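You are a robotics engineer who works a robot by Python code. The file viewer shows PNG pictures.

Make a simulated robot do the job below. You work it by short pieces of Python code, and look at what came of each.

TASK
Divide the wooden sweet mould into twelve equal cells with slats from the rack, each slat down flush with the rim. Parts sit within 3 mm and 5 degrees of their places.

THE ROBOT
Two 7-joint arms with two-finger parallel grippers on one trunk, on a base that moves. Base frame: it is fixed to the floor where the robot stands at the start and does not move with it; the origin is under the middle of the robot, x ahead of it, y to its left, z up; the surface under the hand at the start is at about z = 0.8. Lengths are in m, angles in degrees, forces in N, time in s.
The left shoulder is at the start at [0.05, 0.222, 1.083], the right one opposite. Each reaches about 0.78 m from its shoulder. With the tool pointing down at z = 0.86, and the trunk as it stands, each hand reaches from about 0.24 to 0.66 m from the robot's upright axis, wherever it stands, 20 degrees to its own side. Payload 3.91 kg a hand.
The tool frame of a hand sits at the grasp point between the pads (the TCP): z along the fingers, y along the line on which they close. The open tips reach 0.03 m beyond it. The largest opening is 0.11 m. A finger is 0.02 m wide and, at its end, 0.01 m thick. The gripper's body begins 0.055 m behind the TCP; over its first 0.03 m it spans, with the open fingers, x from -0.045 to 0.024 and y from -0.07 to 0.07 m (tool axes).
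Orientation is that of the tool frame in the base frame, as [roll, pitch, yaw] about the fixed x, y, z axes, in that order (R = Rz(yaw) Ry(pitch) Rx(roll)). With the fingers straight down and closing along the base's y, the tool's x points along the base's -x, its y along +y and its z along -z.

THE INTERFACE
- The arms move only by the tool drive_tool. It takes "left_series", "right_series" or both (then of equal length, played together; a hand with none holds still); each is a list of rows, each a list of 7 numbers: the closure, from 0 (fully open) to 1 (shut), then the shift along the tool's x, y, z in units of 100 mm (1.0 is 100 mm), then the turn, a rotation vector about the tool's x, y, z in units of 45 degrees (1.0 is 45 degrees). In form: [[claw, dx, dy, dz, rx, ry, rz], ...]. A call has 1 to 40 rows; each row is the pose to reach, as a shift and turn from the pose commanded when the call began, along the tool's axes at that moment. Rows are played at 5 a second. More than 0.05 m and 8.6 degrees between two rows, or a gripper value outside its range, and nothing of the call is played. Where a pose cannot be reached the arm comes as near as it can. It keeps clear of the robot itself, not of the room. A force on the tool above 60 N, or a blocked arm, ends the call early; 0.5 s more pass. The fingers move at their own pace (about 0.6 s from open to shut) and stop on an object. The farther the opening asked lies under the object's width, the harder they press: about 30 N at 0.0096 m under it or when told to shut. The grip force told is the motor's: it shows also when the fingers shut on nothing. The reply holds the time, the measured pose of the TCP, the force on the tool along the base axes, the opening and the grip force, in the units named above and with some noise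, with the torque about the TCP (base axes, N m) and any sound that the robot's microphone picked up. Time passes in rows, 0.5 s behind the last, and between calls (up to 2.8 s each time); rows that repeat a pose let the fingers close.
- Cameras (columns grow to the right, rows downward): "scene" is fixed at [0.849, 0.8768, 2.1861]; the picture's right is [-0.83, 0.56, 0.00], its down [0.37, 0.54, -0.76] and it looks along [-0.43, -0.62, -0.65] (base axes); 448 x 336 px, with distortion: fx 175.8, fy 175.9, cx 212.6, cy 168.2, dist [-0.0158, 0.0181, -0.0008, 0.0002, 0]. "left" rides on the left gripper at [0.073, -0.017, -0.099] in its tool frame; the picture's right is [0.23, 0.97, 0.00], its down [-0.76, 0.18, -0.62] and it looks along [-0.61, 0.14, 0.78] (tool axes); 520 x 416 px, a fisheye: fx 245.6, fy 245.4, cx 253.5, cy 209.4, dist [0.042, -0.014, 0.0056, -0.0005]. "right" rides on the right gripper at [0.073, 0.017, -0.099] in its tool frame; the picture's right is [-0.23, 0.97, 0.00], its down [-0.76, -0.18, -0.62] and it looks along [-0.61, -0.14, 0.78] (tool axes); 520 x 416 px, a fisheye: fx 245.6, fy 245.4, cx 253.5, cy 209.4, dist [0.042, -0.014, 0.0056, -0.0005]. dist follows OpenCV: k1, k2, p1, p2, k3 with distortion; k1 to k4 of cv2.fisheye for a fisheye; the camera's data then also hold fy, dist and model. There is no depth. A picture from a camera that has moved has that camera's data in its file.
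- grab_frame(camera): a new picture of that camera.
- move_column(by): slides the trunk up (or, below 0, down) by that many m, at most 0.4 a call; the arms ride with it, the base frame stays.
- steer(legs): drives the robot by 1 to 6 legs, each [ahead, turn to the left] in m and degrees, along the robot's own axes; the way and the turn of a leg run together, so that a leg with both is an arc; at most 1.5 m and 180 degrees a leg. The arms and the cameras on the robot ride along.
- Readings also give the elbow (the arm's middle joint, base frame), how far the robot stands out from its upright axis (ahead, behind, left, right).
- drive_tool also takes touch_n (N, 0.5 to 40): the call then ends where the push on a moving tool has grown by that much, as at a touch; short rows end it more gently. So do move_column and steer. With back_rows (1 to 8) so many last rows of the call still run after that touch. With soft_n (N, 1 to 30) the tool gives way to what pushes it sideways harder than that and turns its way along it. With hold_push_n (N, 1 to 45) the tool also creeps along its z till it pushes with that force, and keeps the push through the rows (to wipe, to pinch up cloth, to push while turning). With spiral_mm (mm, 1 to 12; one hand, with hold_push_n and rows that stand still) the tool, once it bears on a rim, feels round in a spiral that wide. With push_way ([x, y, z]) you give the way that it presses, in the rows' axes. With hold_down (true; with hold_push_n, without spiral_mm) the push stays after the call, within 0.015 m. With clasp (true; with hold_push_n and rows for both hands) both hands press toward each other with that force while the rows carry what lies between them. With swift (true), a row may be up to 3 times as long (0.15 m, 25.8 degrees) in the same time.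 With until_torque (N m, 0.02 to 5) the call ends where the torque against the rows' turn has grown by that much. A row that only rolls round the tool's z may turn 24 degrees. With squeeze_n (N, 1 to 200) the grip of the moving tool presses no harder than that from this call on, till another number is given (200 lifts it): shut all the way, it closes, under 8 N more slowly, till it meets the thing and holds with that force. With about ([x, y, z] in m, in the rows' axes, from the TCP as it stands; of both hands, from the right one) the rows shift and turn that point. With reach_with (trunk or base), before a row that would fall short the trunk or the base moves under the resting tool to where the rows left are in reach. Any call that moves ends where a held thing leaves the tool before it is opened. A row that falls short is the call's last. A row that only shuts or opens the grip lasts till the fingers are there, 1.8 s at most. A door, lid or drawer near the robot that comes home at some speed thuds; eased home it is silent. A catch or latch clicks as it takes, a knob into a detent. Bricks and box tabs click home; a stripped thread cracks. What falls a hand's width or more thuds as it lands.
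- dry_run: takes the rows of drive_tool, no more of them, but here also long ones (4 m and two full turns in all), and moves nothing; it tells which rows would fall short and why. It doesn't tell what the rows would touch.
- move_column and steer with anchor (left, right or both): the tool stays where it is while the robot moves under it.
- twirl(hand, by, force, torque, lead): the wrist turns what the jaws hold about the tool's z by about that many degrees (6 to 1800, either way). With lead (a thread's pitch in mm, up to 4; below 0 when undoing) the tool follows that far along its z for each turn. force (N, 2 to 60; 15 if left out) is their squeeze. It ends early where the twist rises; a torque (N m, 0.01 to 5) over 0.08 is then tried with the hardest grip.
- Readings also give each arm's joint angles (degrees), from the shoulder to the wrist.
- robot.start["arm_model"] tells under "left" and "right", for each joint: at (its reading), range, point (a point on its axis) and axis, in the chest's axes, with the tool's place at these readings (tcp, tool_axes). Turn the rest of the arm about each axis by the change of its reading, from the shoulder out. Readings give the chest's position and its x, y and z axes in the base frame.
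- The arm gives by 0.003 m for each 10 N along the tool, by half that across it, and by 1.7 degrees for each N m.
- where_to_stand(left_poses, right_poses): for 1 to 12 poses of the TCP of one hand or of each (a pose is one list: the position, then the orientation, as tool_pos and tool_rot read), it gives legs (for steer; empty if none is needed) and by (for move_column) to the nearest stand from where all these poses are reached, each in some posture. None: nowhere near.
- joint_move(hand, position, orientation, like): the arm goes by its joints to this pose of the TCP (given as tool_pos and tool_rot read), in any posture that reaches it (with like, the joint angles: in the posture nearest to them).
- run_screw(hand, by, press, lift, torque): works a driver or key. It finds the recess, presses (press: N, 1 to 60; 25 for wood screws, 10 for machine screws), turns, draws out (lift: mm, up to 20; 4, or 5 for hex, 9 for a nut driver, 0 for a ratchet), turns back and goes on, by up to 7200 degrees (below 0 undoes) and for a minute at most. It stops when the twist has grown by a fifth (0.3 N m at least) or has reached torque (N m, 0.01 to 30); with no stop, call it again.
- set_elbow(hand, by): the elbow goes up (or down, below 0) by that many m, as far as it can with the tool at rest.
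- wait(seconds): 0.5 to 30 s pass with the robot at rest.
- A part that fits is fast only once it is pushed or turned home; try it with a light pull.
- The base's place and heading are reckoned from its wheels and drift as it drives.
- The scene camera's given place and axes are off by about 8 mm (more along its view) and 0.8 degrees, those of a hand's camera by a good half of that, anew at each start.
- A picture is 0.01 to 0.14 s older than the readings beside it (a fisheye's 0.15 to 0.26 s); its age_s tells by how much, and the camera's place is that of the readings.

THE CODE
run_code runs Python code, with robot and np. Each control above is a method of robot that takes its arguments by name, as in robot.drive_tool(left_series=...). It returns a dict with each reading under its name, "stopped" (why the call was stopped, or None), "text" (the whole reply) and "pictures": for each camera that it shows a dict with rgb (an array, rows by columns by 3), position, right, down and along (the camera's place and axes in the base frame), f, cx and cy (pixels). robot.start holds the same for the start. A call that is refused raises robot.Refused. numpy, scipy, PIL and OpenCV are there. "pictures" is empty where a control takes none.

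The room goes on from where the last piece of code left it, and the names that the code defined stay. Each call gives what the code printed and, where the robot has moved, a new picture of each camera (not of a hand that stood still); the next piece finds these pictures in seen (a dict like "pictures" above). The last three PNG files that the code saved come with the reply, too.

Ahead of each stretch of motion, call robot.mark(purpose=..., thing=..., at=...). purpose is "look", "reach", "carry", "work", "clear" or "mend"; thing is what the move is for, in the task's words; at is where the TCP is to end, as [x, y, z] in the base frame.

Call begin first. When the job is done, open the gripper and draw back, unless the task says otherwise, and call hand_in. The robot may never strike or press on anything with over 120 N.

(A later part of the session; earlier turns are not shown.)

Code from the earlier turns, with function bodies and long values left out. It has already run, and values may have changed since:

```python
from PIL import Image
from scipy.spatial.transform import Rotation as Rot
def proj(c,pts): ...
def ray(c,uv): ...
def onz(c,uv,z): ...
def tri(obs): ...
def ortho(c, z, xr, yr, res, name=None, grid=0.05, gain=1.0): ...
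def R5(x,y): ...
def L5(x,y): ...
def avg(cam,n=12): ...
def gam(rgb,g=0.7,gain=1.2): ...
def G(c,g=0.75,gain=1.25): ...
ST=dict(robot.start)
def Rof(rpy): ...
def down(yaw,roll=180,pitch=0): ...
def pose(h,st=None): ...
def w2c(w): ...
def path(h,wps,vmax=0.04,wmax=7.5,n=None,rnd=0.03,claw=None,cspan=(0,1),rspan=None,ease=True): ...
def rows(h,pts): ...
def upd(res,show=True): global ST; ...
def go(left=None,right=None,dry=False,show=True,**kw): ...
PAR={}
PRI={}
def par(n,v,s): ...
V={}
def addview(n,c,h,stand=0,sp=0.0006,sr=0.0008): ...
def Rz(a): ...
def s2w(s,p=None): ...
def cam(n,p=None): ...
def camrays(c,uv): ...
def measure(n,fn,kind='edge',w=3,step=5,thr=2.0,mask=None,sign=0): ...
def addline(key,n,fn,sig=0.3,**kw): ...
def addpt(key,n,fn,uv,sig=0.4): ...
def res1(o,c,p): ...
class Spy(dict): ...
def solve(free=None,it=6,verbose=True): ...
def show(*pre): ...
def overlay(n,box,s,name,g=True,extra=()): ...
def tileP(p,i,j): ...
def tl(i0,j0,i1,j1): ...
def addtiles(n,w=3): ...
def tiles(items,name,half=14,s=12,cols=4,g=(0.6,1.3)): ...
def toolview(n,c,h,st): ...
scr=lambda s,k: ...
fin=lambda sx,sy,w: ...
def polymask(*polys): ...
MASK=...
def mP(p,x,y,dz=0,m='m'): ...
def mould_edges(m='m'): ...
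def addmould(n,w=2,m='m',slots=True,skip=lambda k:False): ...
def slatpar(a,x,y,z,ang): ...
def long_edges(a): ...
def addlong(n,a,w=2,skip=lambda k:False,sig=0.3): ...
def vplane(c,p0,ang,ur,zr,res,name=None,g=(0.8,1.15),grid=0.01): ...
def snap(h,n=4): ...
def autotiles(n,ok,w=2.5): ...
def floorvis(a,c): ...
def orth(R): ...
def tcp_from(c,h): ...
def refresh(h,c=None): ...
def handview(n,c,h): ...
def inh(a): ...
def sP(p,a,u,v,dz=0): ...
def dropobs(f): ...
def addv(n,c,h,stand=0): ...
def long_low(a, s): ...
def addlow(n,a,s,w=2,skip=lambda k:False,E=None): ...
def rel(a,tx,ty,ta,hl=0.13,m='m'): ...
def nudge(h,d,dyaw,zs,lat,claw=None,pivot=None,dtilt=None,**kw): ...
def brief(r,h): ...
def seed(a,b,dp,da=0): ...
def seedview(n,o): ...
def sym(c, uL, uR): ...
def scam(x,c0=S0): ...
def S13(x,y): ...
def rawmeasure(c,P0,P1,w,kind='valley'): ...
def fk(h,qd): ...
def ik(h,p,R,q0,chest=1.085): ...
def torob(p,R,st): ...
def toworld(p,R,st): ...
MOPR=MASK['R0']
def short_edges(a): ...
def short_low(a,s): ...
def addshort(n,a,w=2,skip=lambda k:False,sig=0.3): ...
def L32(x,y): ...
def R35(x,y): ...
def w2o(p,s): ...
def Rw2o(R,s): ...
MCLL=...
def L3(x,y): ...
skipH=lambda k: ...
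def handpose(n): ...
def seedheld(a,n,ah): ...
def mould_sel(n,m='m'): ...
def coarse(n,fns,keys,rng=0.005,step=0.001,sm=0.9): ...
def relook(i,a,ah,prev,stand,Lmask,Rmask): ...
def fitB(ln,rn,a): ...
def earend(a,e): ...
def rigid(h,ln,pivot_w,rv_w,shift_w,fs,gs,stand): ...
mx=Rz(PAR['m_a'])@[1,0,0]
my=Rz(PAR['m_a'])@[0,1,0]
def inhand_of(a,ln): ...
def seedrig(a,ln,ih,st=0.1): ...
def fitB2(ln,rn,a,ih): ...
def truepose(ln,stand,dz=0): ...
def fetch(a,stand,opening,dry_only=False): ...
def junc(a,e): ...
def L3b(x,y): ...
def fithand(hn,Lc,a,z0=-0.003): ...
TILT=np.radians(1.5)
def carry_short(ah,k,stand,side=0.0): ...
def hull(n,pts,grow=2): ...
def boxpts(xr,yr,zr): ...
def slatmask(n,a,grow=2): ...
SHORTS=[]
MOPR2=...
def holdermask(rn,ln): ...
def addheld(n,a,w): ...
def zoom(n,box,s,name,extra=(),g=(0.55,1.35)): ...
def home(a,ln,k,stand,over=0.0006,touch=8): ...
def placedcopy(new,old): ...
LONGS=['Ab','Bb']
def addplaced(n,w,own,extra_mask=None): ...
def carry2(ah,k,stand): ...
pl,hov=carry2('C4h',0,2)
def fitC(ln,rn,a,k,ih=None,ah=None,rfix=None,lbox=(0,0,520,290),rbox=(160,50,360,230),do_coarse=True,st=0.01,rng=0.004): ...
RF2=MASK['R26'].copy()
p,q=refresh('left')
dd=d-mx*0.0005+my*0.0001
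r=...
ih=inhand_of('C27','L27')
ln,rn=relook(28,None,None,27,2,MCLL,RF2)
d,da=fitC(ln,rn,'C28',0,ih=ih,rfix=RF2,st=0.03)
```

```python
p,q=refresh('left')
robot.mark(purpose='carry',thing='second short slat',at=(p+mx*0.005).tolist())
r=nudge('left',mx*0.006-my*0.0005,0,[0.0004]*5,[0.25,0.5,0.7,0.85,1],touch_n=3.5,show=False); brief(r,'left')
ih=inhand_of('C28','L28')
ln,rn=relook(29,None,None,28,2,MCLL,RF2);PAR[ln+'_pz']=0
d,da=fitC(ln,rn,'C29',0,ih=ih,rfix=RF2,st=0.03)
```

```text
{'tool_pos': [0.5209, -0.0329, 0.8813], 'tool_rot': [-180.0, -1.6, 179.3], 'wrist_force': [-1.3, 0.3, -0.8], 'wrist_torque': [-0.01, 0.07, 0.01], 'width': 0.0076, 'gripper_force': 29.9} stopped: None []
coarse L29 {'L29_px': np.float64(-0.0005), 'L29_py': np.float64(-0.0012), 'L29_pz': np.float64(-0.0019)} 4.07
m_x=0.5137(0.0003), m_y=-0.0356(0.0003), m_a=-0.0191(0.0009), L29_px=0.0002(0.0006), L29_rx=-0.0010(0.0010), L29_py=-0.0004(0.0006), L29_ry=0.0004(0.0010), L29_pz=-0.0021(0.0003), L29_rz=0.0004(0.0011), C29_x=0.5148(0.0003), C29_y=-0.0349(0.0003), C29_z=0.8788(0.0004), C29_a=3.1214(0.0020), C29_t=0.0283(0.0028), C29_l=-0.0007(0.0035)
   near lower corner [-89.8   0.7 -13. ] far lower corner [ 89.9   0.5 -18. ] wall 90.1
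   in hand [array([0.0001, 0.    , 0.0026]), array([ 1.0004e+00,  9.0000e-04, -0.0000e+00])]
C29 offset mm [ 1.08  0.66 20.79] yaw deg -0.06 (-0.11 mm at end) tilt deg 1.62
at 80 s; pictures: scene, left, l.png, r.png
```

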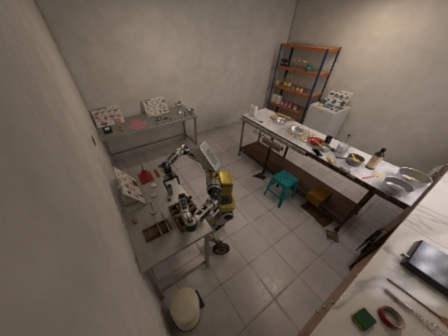

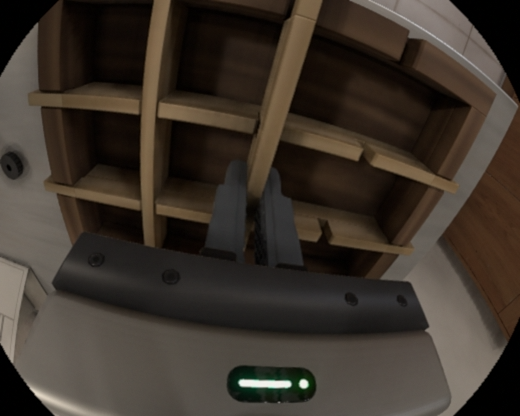

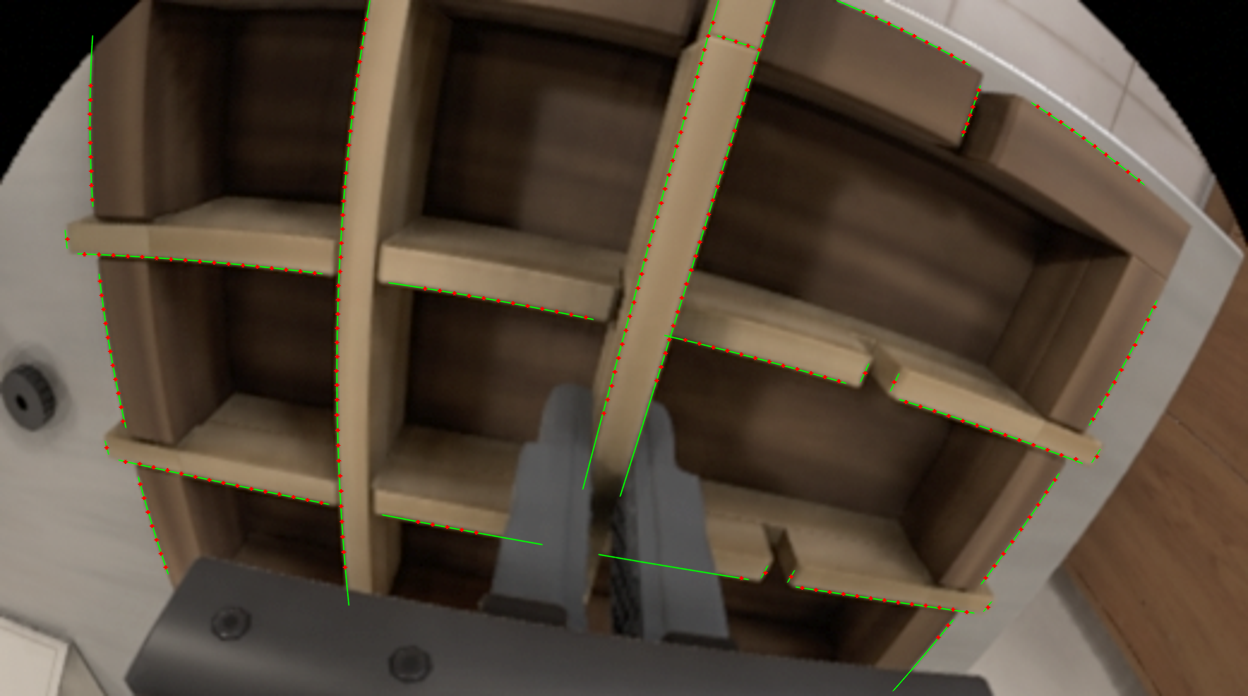

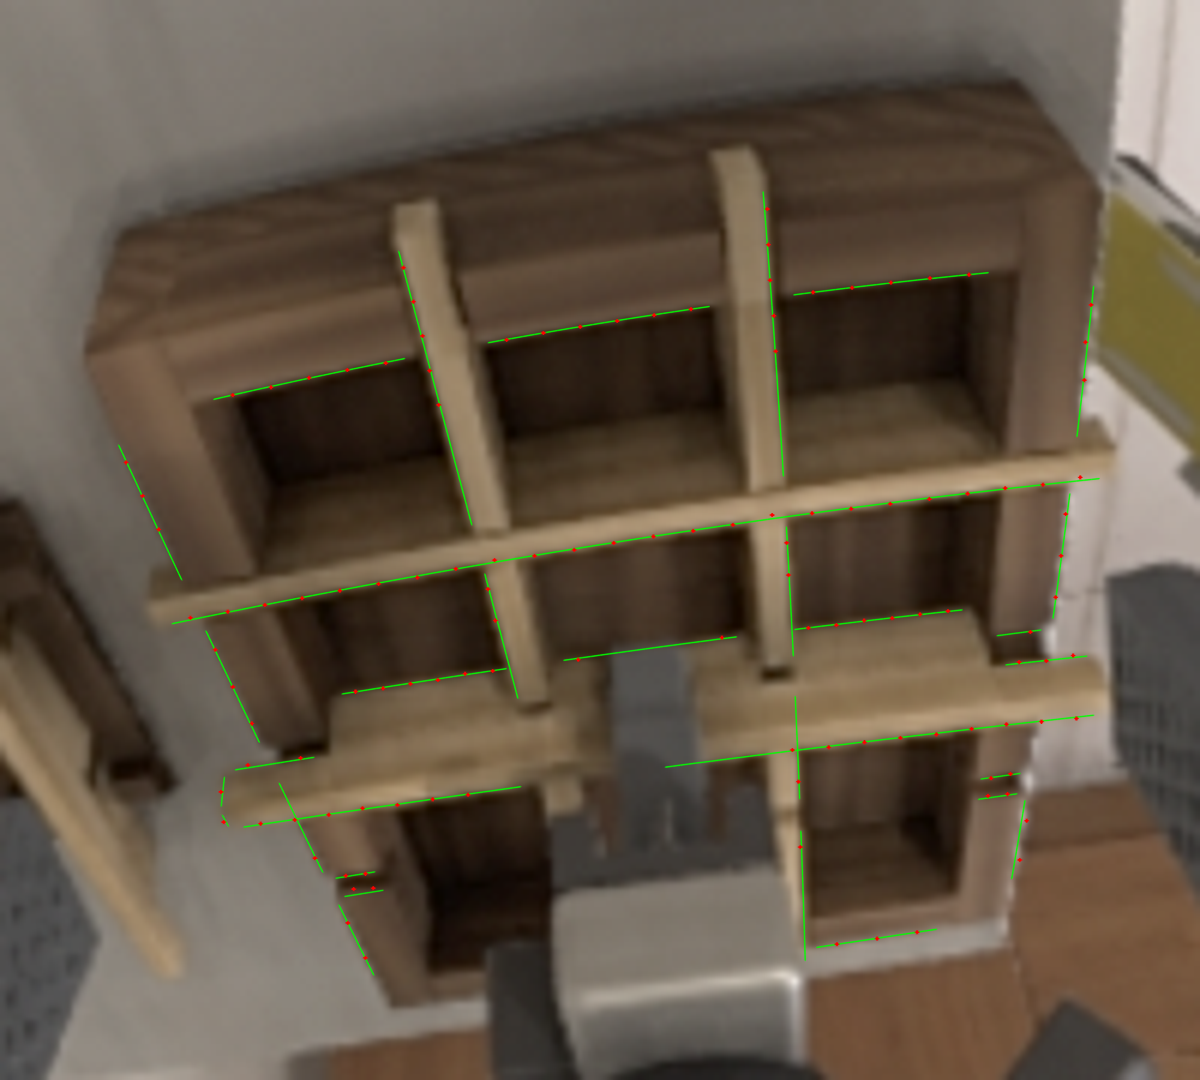

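```python
pl=home('C29','L29',0,2,over=0.0004)[1:]
robot.mark(purpose='carry',thing='second short slat',at=pl[-1][1].tolist())
r=go(left=pl,touch_n=8,show=False); brief(r,'left')
ih=inhand_of('C29','L29')
ln,rn=relook(30,None,None,29,2,MCLL,RF2);PAR[ln+'_pz']=0
d,da=fitC(ln,rn,'C30',0,ih=ih,rfix=RF2,st=0.03)
```

```text
shift 0.00014196749915329994 offset 0.020793922406320386
{'tool_pos': [0.5206, -0.0338, 0.8789], 'tool_rot': [-180.0, -0.7, 179.2], 'wrist_force': [-4.9, 0.0, -0.5], 'wrist_torque': [-0.05, 0.19, -0.03], 'width': 0.0076, 'gripper_force': 29.9} stopped: stopped in row 5 (left hand): the force on the tool changed by as much as was asked; the commanded pose now lies on the row's line, as far along as the tool got []
coarse L30 {'L30_px': np.float64(0.0002), 'L30_py': np.float64(0.0016), 'L30_pz': np.float64(-0.0019)} 4.06
m_x=0.5137(0.0003), m_y=-0.0356(0.0003), m_a=-0.0191(0.0009), L30_px=0.0003(0.0005), L30_rx=-0.0013(0.0009), L30_py=0.0009(0.0005), L30_ry=-0.0011(0.0010), L30_pz=-0.0022(0.0003), L30_rz=0.0017(0.0010), C30_x=0.5143(0.0003), C30_y=-0.0354(0.0003), C30_z=0.8754(0.0004), C30_a=3.1196(0.0020), C30_t=0.0060(0.0030), C30_l=0.0007(0.0035)
   near lower corner [-89.4   0.5 -18.3] far lower corner [ 90.2  -0.1 -19.4] wall 90.1
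   in hand [array([0.0002, 0.    , 0.0026]), array([1.   , 0.001, 0.005])]
C30 offset mm [ 0.62  0.18 17.42] yaw deg -0.16 (-0.29 mm at end) tilt deg 0.35
at 81 s; pictures: scene, left, l.png, r.png
```

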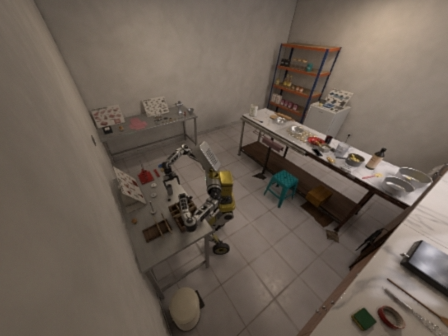

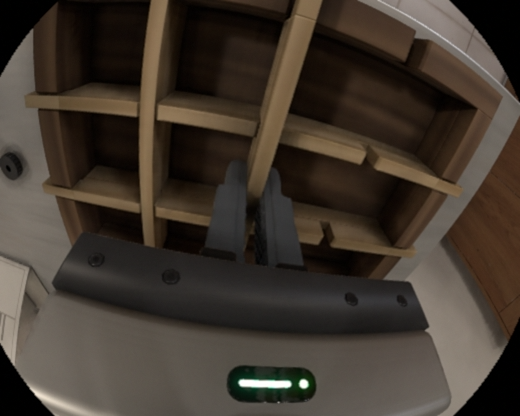

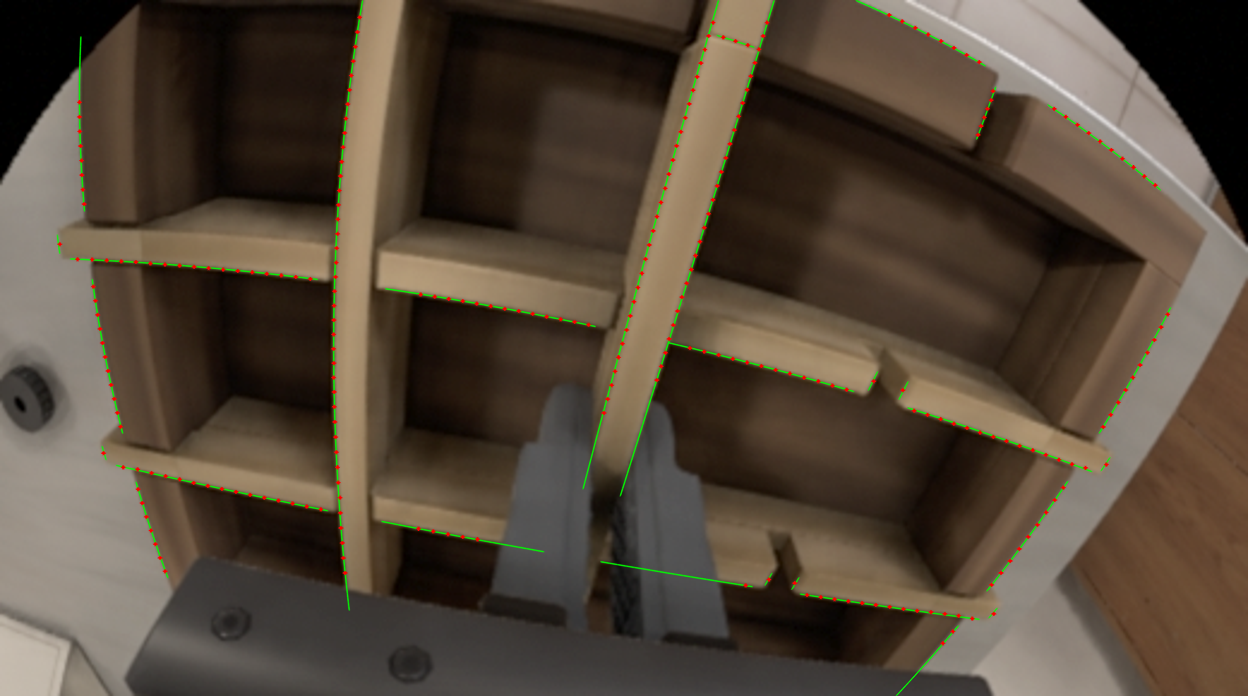

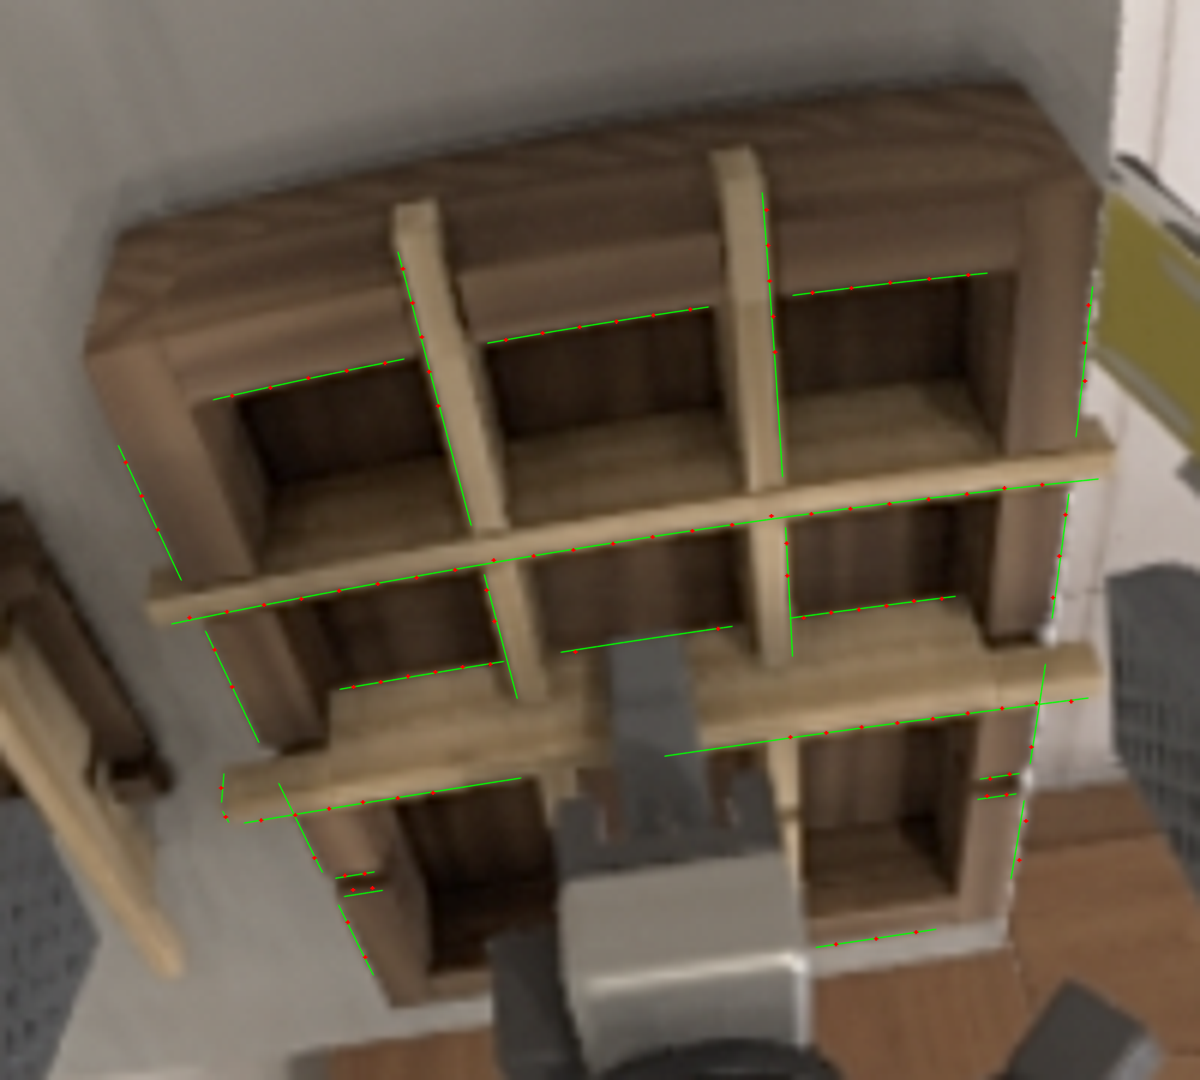

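```python
p,q=refresh('left')
robot.mark(purpose='carry',thing='second short slat',at=(p+[-0.001,0,-0.0175]).tolist())
r=nudge('left',-mx*0.0011,0,[0,-0.002,-0.005,-0.0085,-0.012,-0.015,-0.017,-0.0185,-0.0195],[1]*9,dtilt=-my*0.004,touch_n=8,show=False); brief(r,'left')
ih=inhand_of('C30','L30')
ln,rn=relook(31,None,None,30,2,MCLL,RF2);PAR[ln+'_pz']=0
d,da=fitC(ln,rn,'C31',0,ih=ih,rfix=RF2,st=0.03)
```

```text
{'tool_pos': [0.5207, -0.0325, 0.863], 'tool_rot': [-179.7, -0.5, 179.3], 'wrist_force': [-4.1, -0.4, 0.3], 'wrist_torque': [-0.02, 0.06, 0.01], 'width': 0.0076, 'gripper_force': 30.3} stopped: stopped in row 9 (left hand): the force on the tool changed by as much as was asked; the commanded pose now lies on the row's line, as far along as the tool got []
coarse L31 {'L31_px': np.float64(0.0009), 'L31_py': np.float64(-0.0012), 'L31_pz': np.float64(-0.0019)} 3.95
m_x=0.5137(0.0003), m_y=-0.0356(0.0003), m_a=-0.0191(0.0009), L31_px=0.0011(0.0005), L31_rx=0.0008(0.0009), L31_py=0.0003(0.0005), L31_ry=-0.0011(0.0009), L31_pz=-0.0018(0.0003), L31_rz=-0.0006(0.0010), C31_x=0.5141(0.0003), C31_y=-0.0354(0.0003), C31_z=0.8592(0.0004), C31_a=3.1190(0.0021), C31_t=0.0013(0.0032), C31_l=0.0032(0.0036)
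   near lower corner [-89.5   0.6 -35. ] far lower corner [ 90.2   0.  -35.2] wall 90.1
   in hand [array([0.0002, 0.    , 0.0028]), array([1.    , 0.0035, 0.0074])]
C31 offset mm [0.39 0.22 1.17] yaw deg -0.20 (-0.34 mm at end) tilt deg 0.07
at 84 s; pictures: scene, left, l.png, r.png
```

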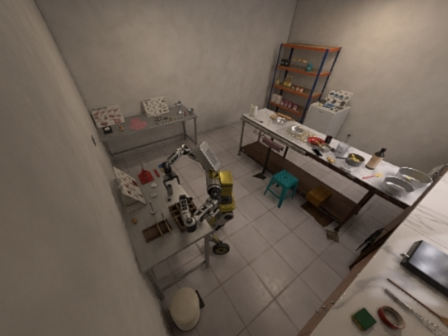

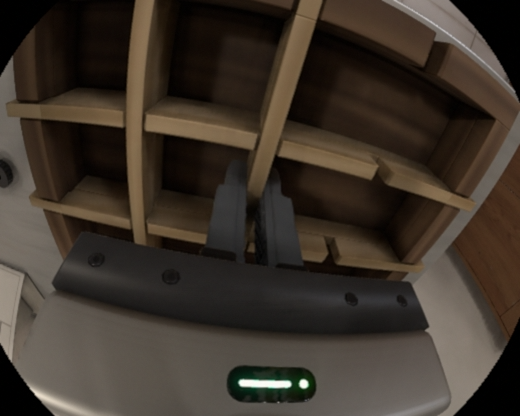

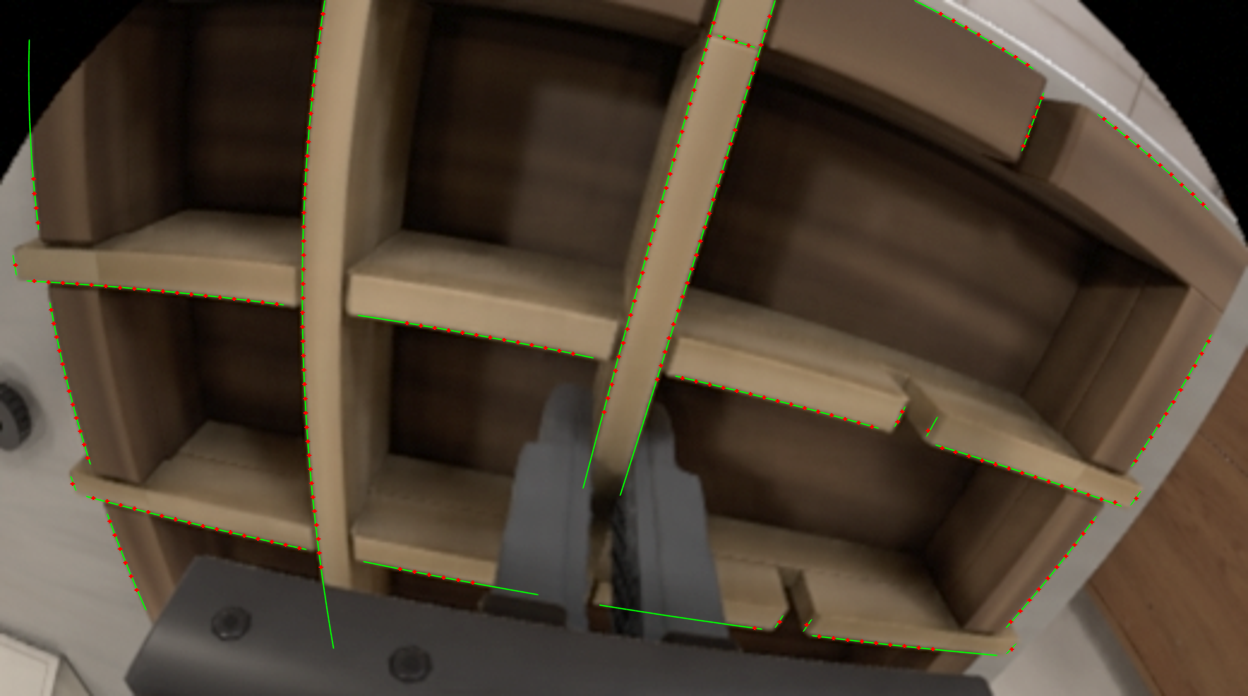

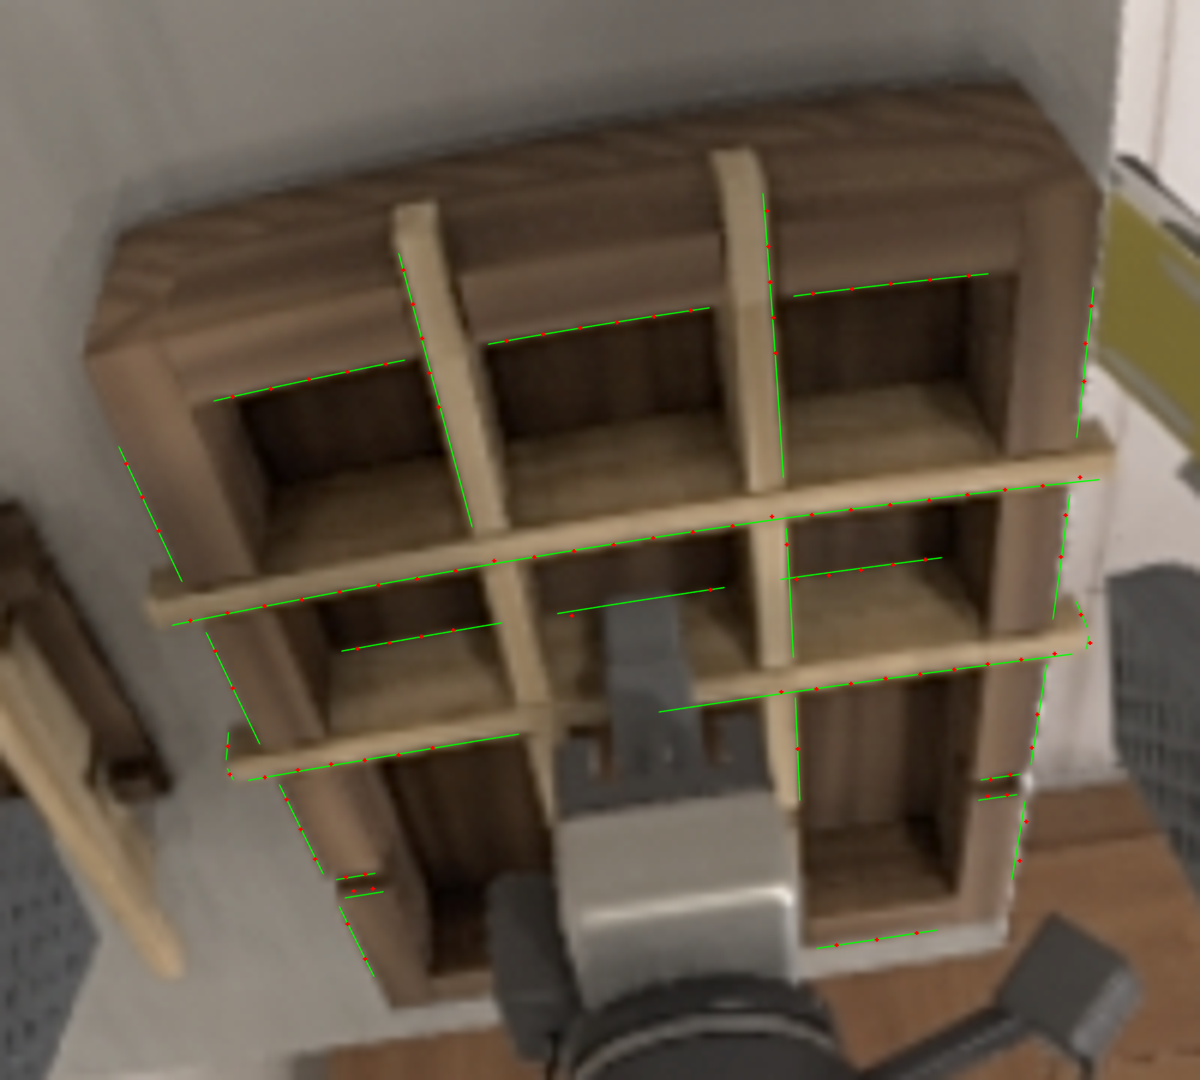

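```python
placedcopy('C0','C31'); PRI['C0_z']=(PAR['m_z']+0.0003,0.001);PAR['C0_z']=PAR['m_z']+0.0003; SHORTS.append('C0')
truepose('L31',2); ST['left_tool_pos']=ST['left_tool_pos']+[0.0006,0,0]
_sv=(PAR['S1_x'],PAR['S1_y']); PAR['S1_x']+=0.0005;PAR['S1_y']+=0.001
pl,tg=fetch('S1',2,0.028); PAR['S1_x'],PAR['S1_y']=_sv
print(np.round([x[1] for x in pl[-7:]],3),np.round([x[2].as_euler('xyz',degrees=True)[2] for x in pl]))
d=go(left=pl,dry=True)
if 'every row' in d['text']:
    robot.mark(purpose='reach',thing='third short slat',at=tg.tolist())
    r=go(left=pl,show=False); brief(r,'left')
    ln,rn=relook(32,None,None,31,2,MCLL,RF2)
    for k in ('px','py','pz','rx','ry','rz'): PAR[ln+'_'+k]=0
    fithand('h1',V[ln]['c'],'C1h',-0.003)
    overlay('h1',(120,0,520,290),3,'l.png');overlay(rn,(40,50,400,250),3.5,'r.png')
```

```text
[[ 0.66  -0.035  0.922]
 [ 0.673 -0.035  0.921]
 [ 0.693 -0.035  0.906]
 [ 0.705 -0.035  0.879]
 [ 0.705 -0.035  0.855]
 [ 0.705 -0.035  0.847]
 [ 0.705 -0.035  0.847]] [ 179.  179.  179. -178. -172. -164. -157. -150. -143. -136. -129. -121.
 -114. -107. -100.  -93.  -91.  -91.  -91.  -91.  -91.]
every row is in reach
{'tool_pos': [0.706, -0.035, 0.8485], 'tool_rot': [-180.0, 0.2, -90.9], 'wrist_force': [-3.2, 0.3, -0.2], 'wrist_torque': [0.01, 0.12, 0.07], 'width': 0.0074, 'gripper_force': 29.8} stopped: None []
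seam at 0.089 strength 0.94 next 0.03
C1h_x=-0.0009(0.0001), C1h_y=0.0005(0.0001), C1h_z=-0.0042(0.0006), C1h_a=0.0006(0.0009)
at 89 s; pictures: scene, left, l.png, r.png
```

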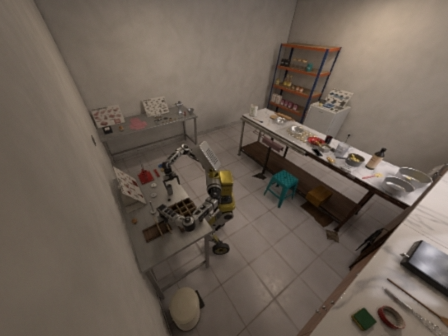

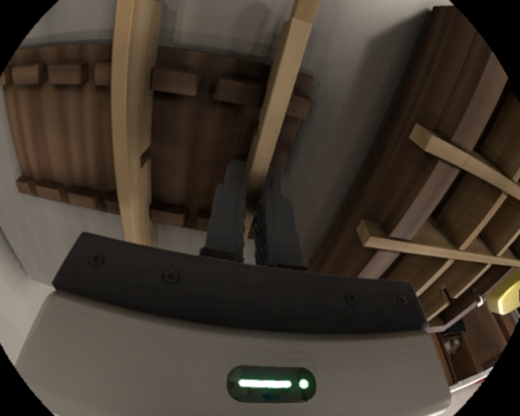

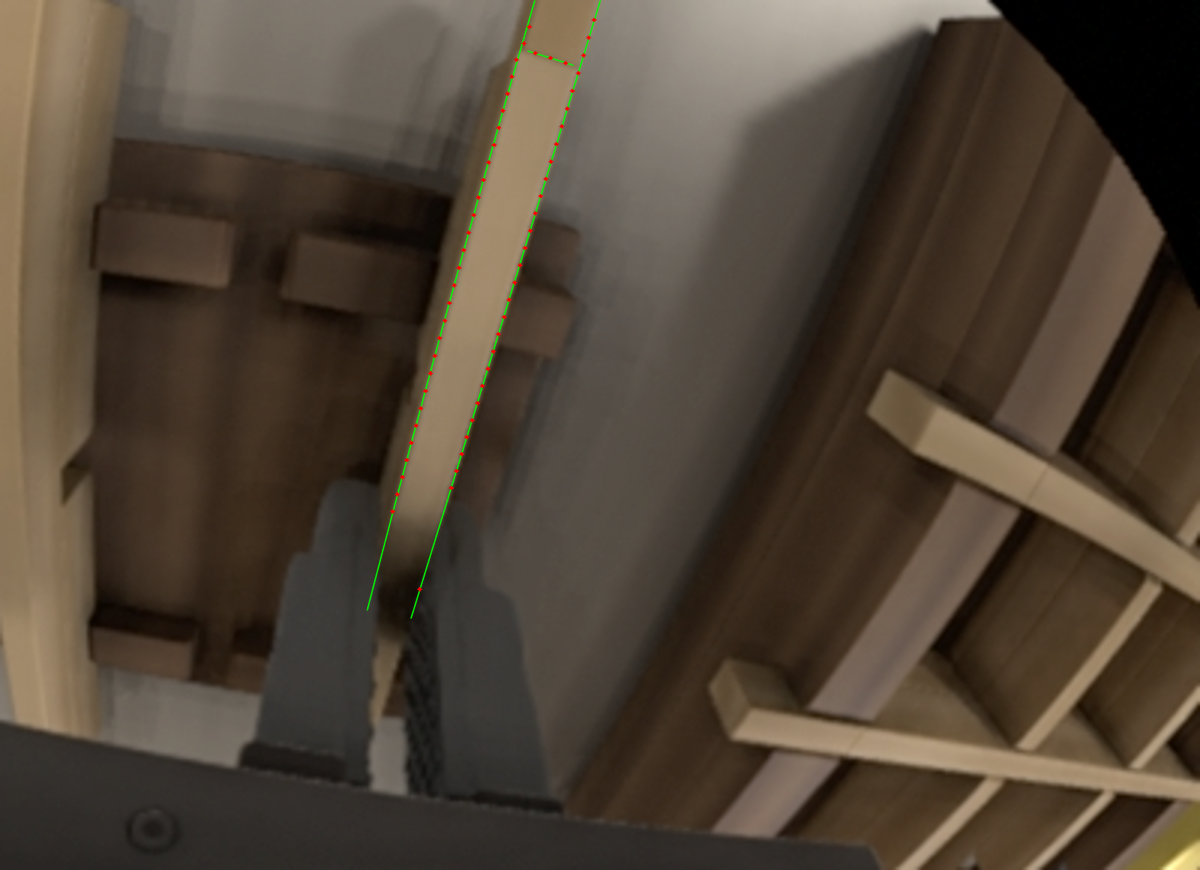

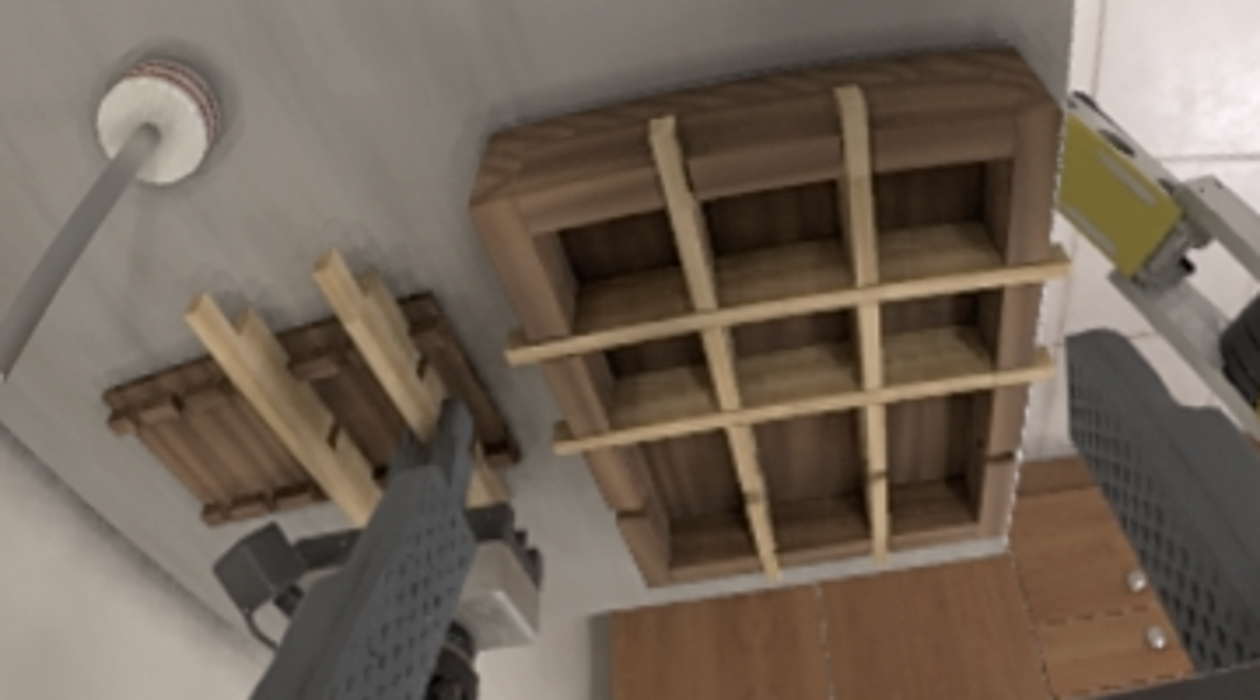

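```python
import inspect
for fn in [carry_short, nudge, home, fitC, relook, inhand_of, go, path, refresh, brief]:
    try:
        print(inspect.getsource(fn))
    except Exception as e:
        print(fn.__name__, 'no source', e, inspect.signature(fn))
refresh('left')
print(pose)
pl,hov=carry_short('C1h',1,2,side=-0.0012)
print(len(pl), hov)
print(go(left=pl,dry=True))
```

```text
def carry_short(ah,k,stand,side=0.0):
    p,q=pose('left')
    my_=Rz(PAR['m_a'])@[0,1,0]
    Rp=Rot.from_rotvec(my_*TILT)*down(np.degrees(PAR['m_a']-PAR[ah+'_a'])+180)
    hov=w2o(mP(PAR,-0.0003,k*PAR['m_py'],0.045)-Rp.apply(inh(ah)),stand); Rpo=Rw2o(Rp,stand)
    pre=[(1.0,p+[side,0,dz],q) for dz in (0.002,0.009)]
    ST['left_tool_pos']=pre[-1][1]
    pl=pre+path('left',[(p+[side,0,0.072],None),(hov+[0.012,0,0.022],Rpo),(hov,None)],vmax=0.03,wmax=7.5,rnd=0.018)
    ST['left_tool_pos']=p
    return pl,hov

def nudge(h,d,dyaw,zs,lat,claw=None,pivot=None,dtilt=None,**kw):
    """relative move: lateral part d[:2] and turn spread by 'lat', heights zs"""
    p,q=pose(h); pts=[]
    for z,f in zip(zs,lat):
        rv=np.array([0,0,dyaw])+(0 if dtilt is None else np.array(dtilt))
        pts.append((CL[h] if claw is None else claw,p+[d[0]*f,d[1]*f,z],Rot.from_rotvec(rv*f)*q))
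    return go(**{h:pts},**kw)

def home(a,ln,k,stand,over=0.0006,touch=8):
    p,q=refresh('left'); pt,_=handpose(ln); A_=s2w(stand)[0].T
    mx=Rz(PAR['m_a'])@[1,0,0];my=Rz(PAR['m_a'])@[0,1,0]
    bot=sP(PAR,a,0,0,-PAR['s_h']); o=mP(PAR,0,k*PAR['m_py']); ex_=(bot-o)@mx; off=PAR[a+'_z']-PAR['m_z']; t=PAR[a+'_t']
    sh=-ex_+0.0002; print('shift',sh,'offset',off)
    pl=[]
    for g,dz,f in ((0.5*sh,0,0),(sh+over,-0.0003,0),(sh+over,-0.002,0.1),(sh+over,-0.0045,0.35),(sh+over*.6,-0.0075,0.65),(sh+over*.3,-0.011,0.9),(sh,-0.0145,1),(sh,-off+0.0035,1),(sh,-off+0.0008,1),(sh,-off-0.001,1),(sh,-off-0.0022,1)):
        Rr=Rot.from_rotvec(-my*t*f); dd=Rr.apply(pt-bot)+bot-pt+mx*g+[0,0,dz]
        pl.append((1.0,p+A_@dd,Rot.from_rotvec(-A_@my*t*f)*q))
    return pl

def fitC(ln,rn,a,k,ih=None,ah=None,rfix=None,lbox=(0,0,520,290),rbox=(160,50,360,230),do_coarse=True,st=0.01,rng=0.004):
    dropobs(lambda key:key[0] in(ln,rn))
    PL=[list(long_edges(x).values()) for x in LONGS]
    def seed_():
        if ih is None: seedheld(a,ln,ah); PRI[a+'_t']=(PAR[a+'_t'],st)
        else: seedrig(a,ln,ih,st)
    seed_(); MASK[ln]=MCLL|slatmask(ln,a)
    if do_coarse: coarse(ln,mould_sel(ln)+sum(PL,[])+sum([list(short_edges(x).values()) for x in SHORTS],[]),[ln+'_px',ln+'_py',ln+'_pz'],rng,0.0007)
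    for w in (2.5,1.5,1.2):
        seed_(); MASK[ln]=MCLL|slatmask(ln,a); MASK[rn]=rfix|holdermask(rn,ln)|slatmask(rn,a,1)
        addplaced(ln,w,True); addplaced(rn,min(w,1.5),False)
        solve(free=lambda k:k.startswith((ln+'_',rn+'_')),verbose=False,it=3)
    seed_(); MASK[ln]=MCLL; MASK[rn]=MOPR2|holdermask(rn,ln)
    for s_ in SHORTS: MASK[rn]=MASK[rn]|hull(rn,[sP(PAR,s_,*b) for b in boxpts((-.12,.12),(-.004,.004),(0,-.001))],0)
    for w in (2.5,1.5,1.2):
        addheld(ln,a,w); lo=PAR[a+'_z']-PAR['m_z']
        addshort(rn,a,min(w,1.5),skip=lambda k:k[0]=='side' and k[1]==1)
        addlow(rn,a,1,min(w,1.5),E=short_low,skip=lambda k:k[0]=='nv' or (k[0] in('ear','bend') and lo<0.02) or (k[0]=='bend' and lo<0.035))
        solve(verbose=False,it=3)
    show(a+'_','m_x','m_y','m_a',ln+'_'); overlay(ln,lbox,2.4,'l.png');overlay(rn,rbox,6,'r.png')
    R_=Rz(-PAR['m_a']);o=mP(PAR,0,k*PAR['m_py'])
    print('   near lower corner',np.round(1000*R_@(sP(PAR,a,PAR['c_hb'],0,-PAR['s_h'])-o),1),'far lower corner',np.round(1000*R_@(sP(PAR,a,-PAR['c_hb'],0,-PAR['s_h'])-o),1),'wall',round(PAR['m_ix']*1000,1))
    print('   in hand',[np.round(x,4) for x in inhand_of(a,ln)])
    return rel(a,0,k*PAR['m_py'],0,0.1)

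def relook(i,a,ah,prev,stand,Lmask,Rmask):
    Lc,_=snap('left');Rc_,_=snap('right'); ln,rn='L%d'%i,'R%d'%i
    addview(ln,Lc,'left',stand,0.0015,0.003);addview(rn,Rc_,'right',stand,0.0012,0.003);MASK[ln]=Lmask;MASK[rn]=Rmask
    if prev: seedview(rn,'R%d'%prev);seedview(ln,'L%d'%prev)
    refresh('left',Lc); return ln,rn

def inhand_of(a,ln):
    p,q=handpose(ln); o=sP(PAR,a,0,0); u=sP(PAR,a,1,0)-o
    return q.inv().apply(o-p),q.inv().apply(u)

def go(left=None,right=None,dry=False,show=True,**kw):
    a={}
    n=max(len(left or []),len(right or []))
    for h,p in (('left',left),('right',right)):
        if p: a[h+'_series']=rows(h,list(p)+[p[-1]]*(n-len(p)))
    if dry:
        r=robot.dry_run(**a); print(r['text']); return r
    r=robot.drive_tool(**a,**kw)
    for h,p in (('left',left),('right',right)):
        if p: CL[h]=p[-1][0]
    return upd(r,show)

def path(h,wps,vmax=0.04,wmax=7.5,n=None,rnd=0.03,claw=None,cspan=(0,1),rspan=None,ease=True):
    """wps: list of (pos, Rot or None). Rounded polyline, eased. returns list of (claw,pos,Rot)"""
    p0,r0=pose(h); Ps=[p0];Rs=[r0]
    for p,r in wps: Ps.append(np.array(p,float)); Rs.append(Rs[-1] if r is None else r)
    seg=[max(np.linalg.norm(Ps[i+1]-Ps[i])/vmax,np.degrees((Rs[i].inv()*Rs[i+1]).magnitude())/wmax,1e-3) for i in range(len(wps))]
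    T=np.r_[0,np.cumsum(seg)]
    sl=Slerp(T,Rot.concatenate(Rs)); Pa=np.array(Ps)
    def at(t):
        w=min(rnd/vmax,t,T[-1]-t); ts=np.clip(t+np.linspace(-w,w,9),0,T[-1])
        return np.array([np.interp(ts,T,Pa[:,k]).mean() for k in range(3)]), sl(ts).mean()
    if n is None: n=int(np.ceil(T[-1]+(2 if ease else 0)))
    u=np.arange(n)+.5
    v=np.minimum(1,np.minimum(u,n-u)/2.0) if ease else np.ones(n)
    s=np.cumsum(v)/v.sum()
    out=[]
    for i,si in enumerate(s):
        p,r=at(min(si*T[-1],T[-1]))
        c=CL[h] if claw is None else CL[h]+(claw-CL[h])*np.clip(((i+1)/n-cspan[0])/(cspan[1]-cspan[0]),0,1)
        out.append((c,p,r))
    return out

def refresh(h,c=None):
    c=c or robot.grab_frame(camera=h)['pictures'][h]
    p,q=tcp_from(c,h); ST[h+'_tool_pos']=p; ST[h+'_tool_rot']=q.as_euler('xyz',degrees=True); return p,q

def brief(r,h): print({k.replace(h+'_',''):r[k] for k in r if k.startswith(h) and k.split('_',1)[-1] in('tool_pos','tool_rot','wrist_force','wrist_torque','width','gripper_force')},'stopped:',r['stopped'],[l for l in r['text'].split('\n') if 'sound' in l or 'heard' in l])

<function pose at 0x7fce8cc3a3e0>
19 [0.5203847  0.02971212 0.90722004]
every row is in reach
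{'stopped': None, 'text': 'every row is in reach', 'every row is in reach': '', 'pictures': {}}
at 89 s; pictures: scene
```

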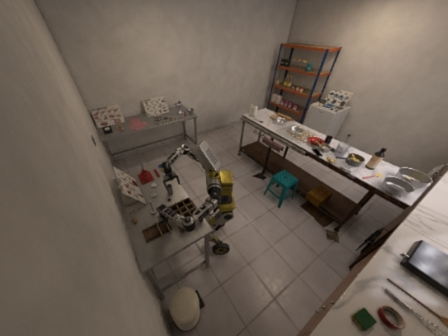

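```python
robot.mark(purpose='carry',thing='third short slat',at=[float(x) for x in hov-[0,0,0.045]])
r=go(left=pl,show=False); brief(r,'left')
ln,rn=relook(33,None,None,31,2,MCLL,RF2)
d,da=fitC(ln,rn,'C33',1,ah='C1h',rfix=RF2,rng=0.0056)
print(d,da)
```

```text
{'tool_pos': [0.5184, 0.0317, 0.9032], 'tool_rot': [-179.6, -1.1, 179.4], 'wrist_force': [0.3, -0.3, -0.8], 'wrist_torque': [-0.02, 0.02, 0.02], 'width': 0.0073, 'gripper_force': 29.7} stopped: None []
coarse L33 {'L33_px': np.float64(0.0021), 'L33_py': np.float64(0.0021), 'L33_pz': np.float64(0.0014)} 4.19
m_x=0.5137(0.0003), m_y=-0.0356(0.0003), m_a=-0.0191(0.0009), L33_px=0.0021(0.0005), L33_rx=-0.0051(0.0010), L33_py=0.0012(0.0005), L33_ry=0.0015(0.0009), L33_pz=-0.0007(0.0003), L33_rz=0.0016(0.0009), C33_x=0.5147(0.0003), C33_y=0.0274(0.0003), C33_z=0.9014(0.0004), C33_a=3.1189(0.0018), C33_t=-0.0093(0.0027), C33_l=-0.0025(0.0038)
   near lower corner [-89.7   1.3   6.3] far lower corner [90.   0.6  8. ] wall 90.0
   in hand [array([-0.0003, -0.0004,  0.0038]), array([0.9997, 0.0063, 0.0239])]
C33 offset mm [-0.18  1.05 43.45] yaw deg -0.21 (-0.36 mm at end) tilt deg -0.53
[ 0.00016396 -0.00105199 -0.04344544] 0.003623591771880541
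at 93 s; pictures: scene, left, l.png, r.png
```

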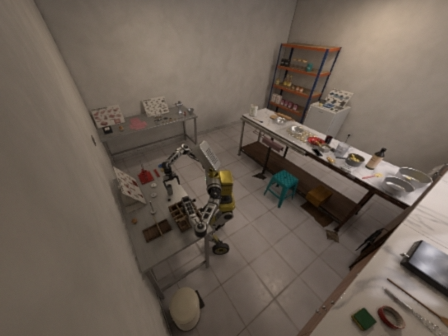

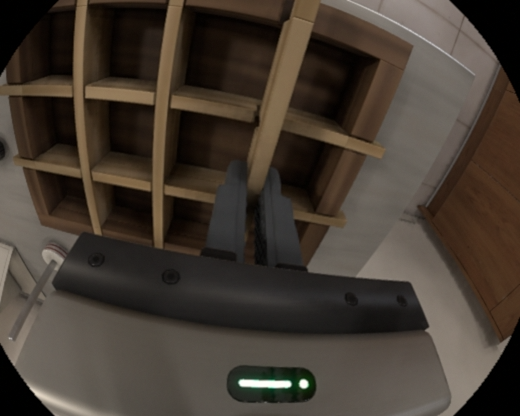

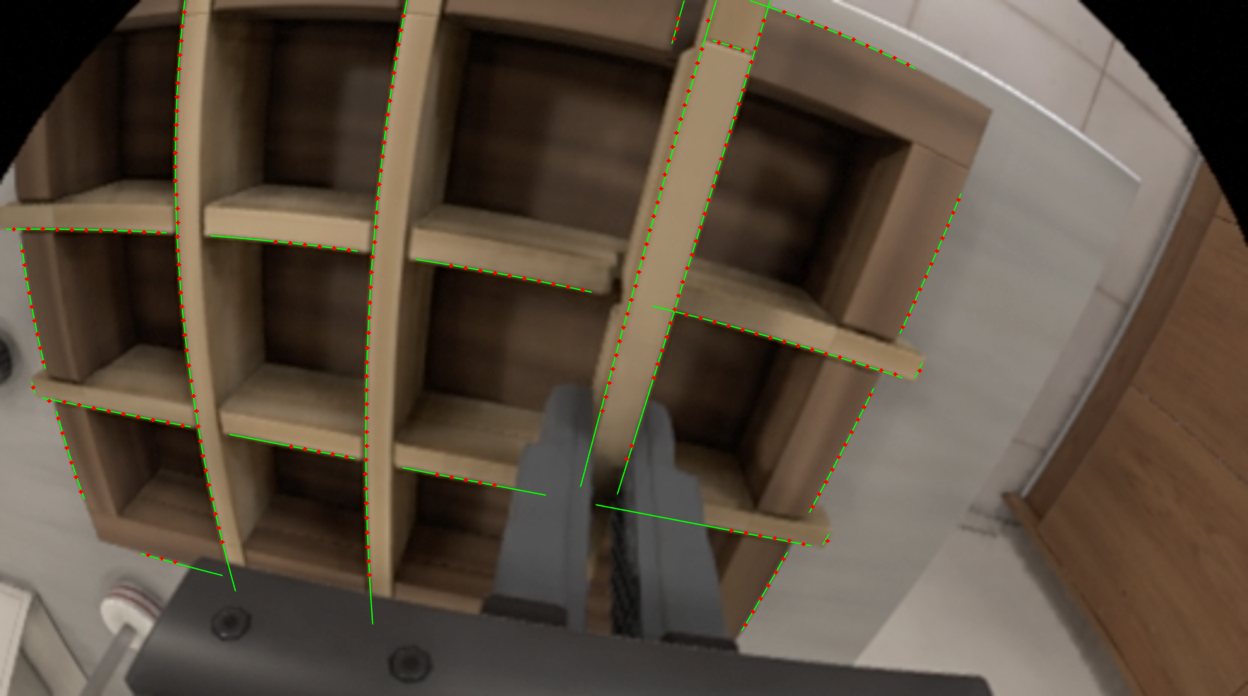

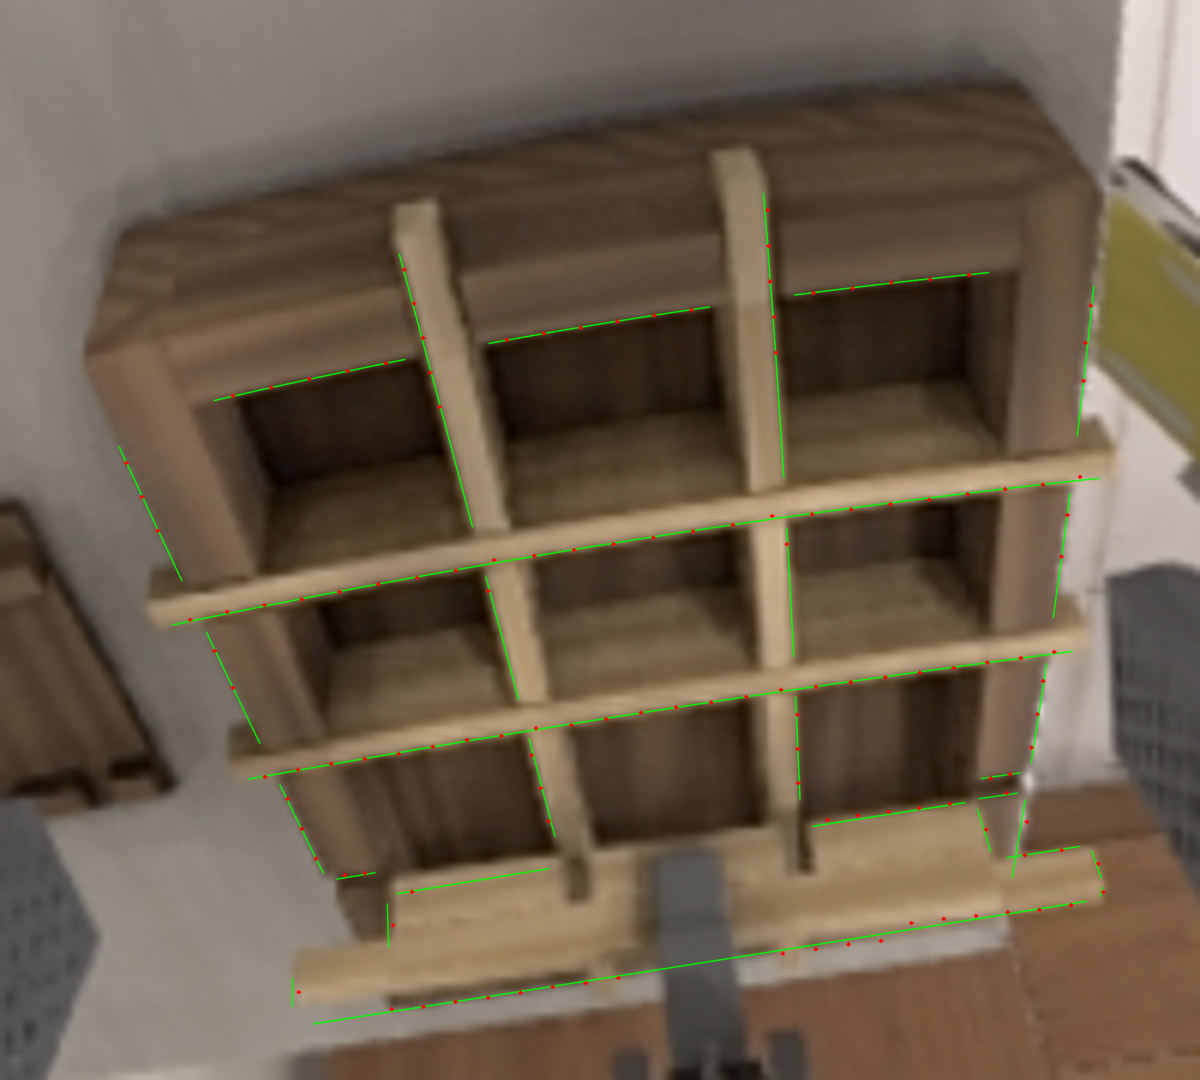

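```python
a='C33'
fitted={k:PAR[k] for k in PAR if k.startswith('C33_')}
def outline(a,s=1):
    P=PAR; pts=[(-P['c_hl'],0),(-P['c_hl'],-P['s_e']),(-P['c_hb'],-P['s_e']),(-P['c_hb'],-P['s_h']),(P['c_hb'],-P['s_h']),(P['c_hb'],-P['s_e']),(P['c_hl'],-P['s_e']),(P['c_hl'],0)]
    Q=[sP(P,a,u,s*P['s_ht'],z) for u,z in pts]
    E=[(Q[i],Q[i+1],(0,255,0)) for i in range(len(Q)-1)]
    E.append((sP(P,a,-P['c_hl'],-s*P['s_ht'],0),sP(P,a,P['c_hl'],-s*P['s_ht'],0),(255,255,0)))
    return E
seedheld(a,'L33','C1h'); print({k:round(PAR[k],4) for k in PAR if k.startswith('C33_')})
zoom('R33',(195,165,360,230),9,'z1.png',extra=outline(a))
im=np.array(Image.open('z1.png')); w=im.shape[1]//2; Image.fromarray(np.vstack([im[:,:w],im[:,w:]])).save('z1.png')
```

```text
{'C33_x': np.float64(0.5152), 'C33_y': np.float64(0.0274), 'C33_z': np.float64(0.901), 'C33_a': np.float64(3.1258), 'C33_t': np.float64(0.0146), 'C33_l': np.float64(-0.0025)}
at 93 s; pictures: z1.png
```

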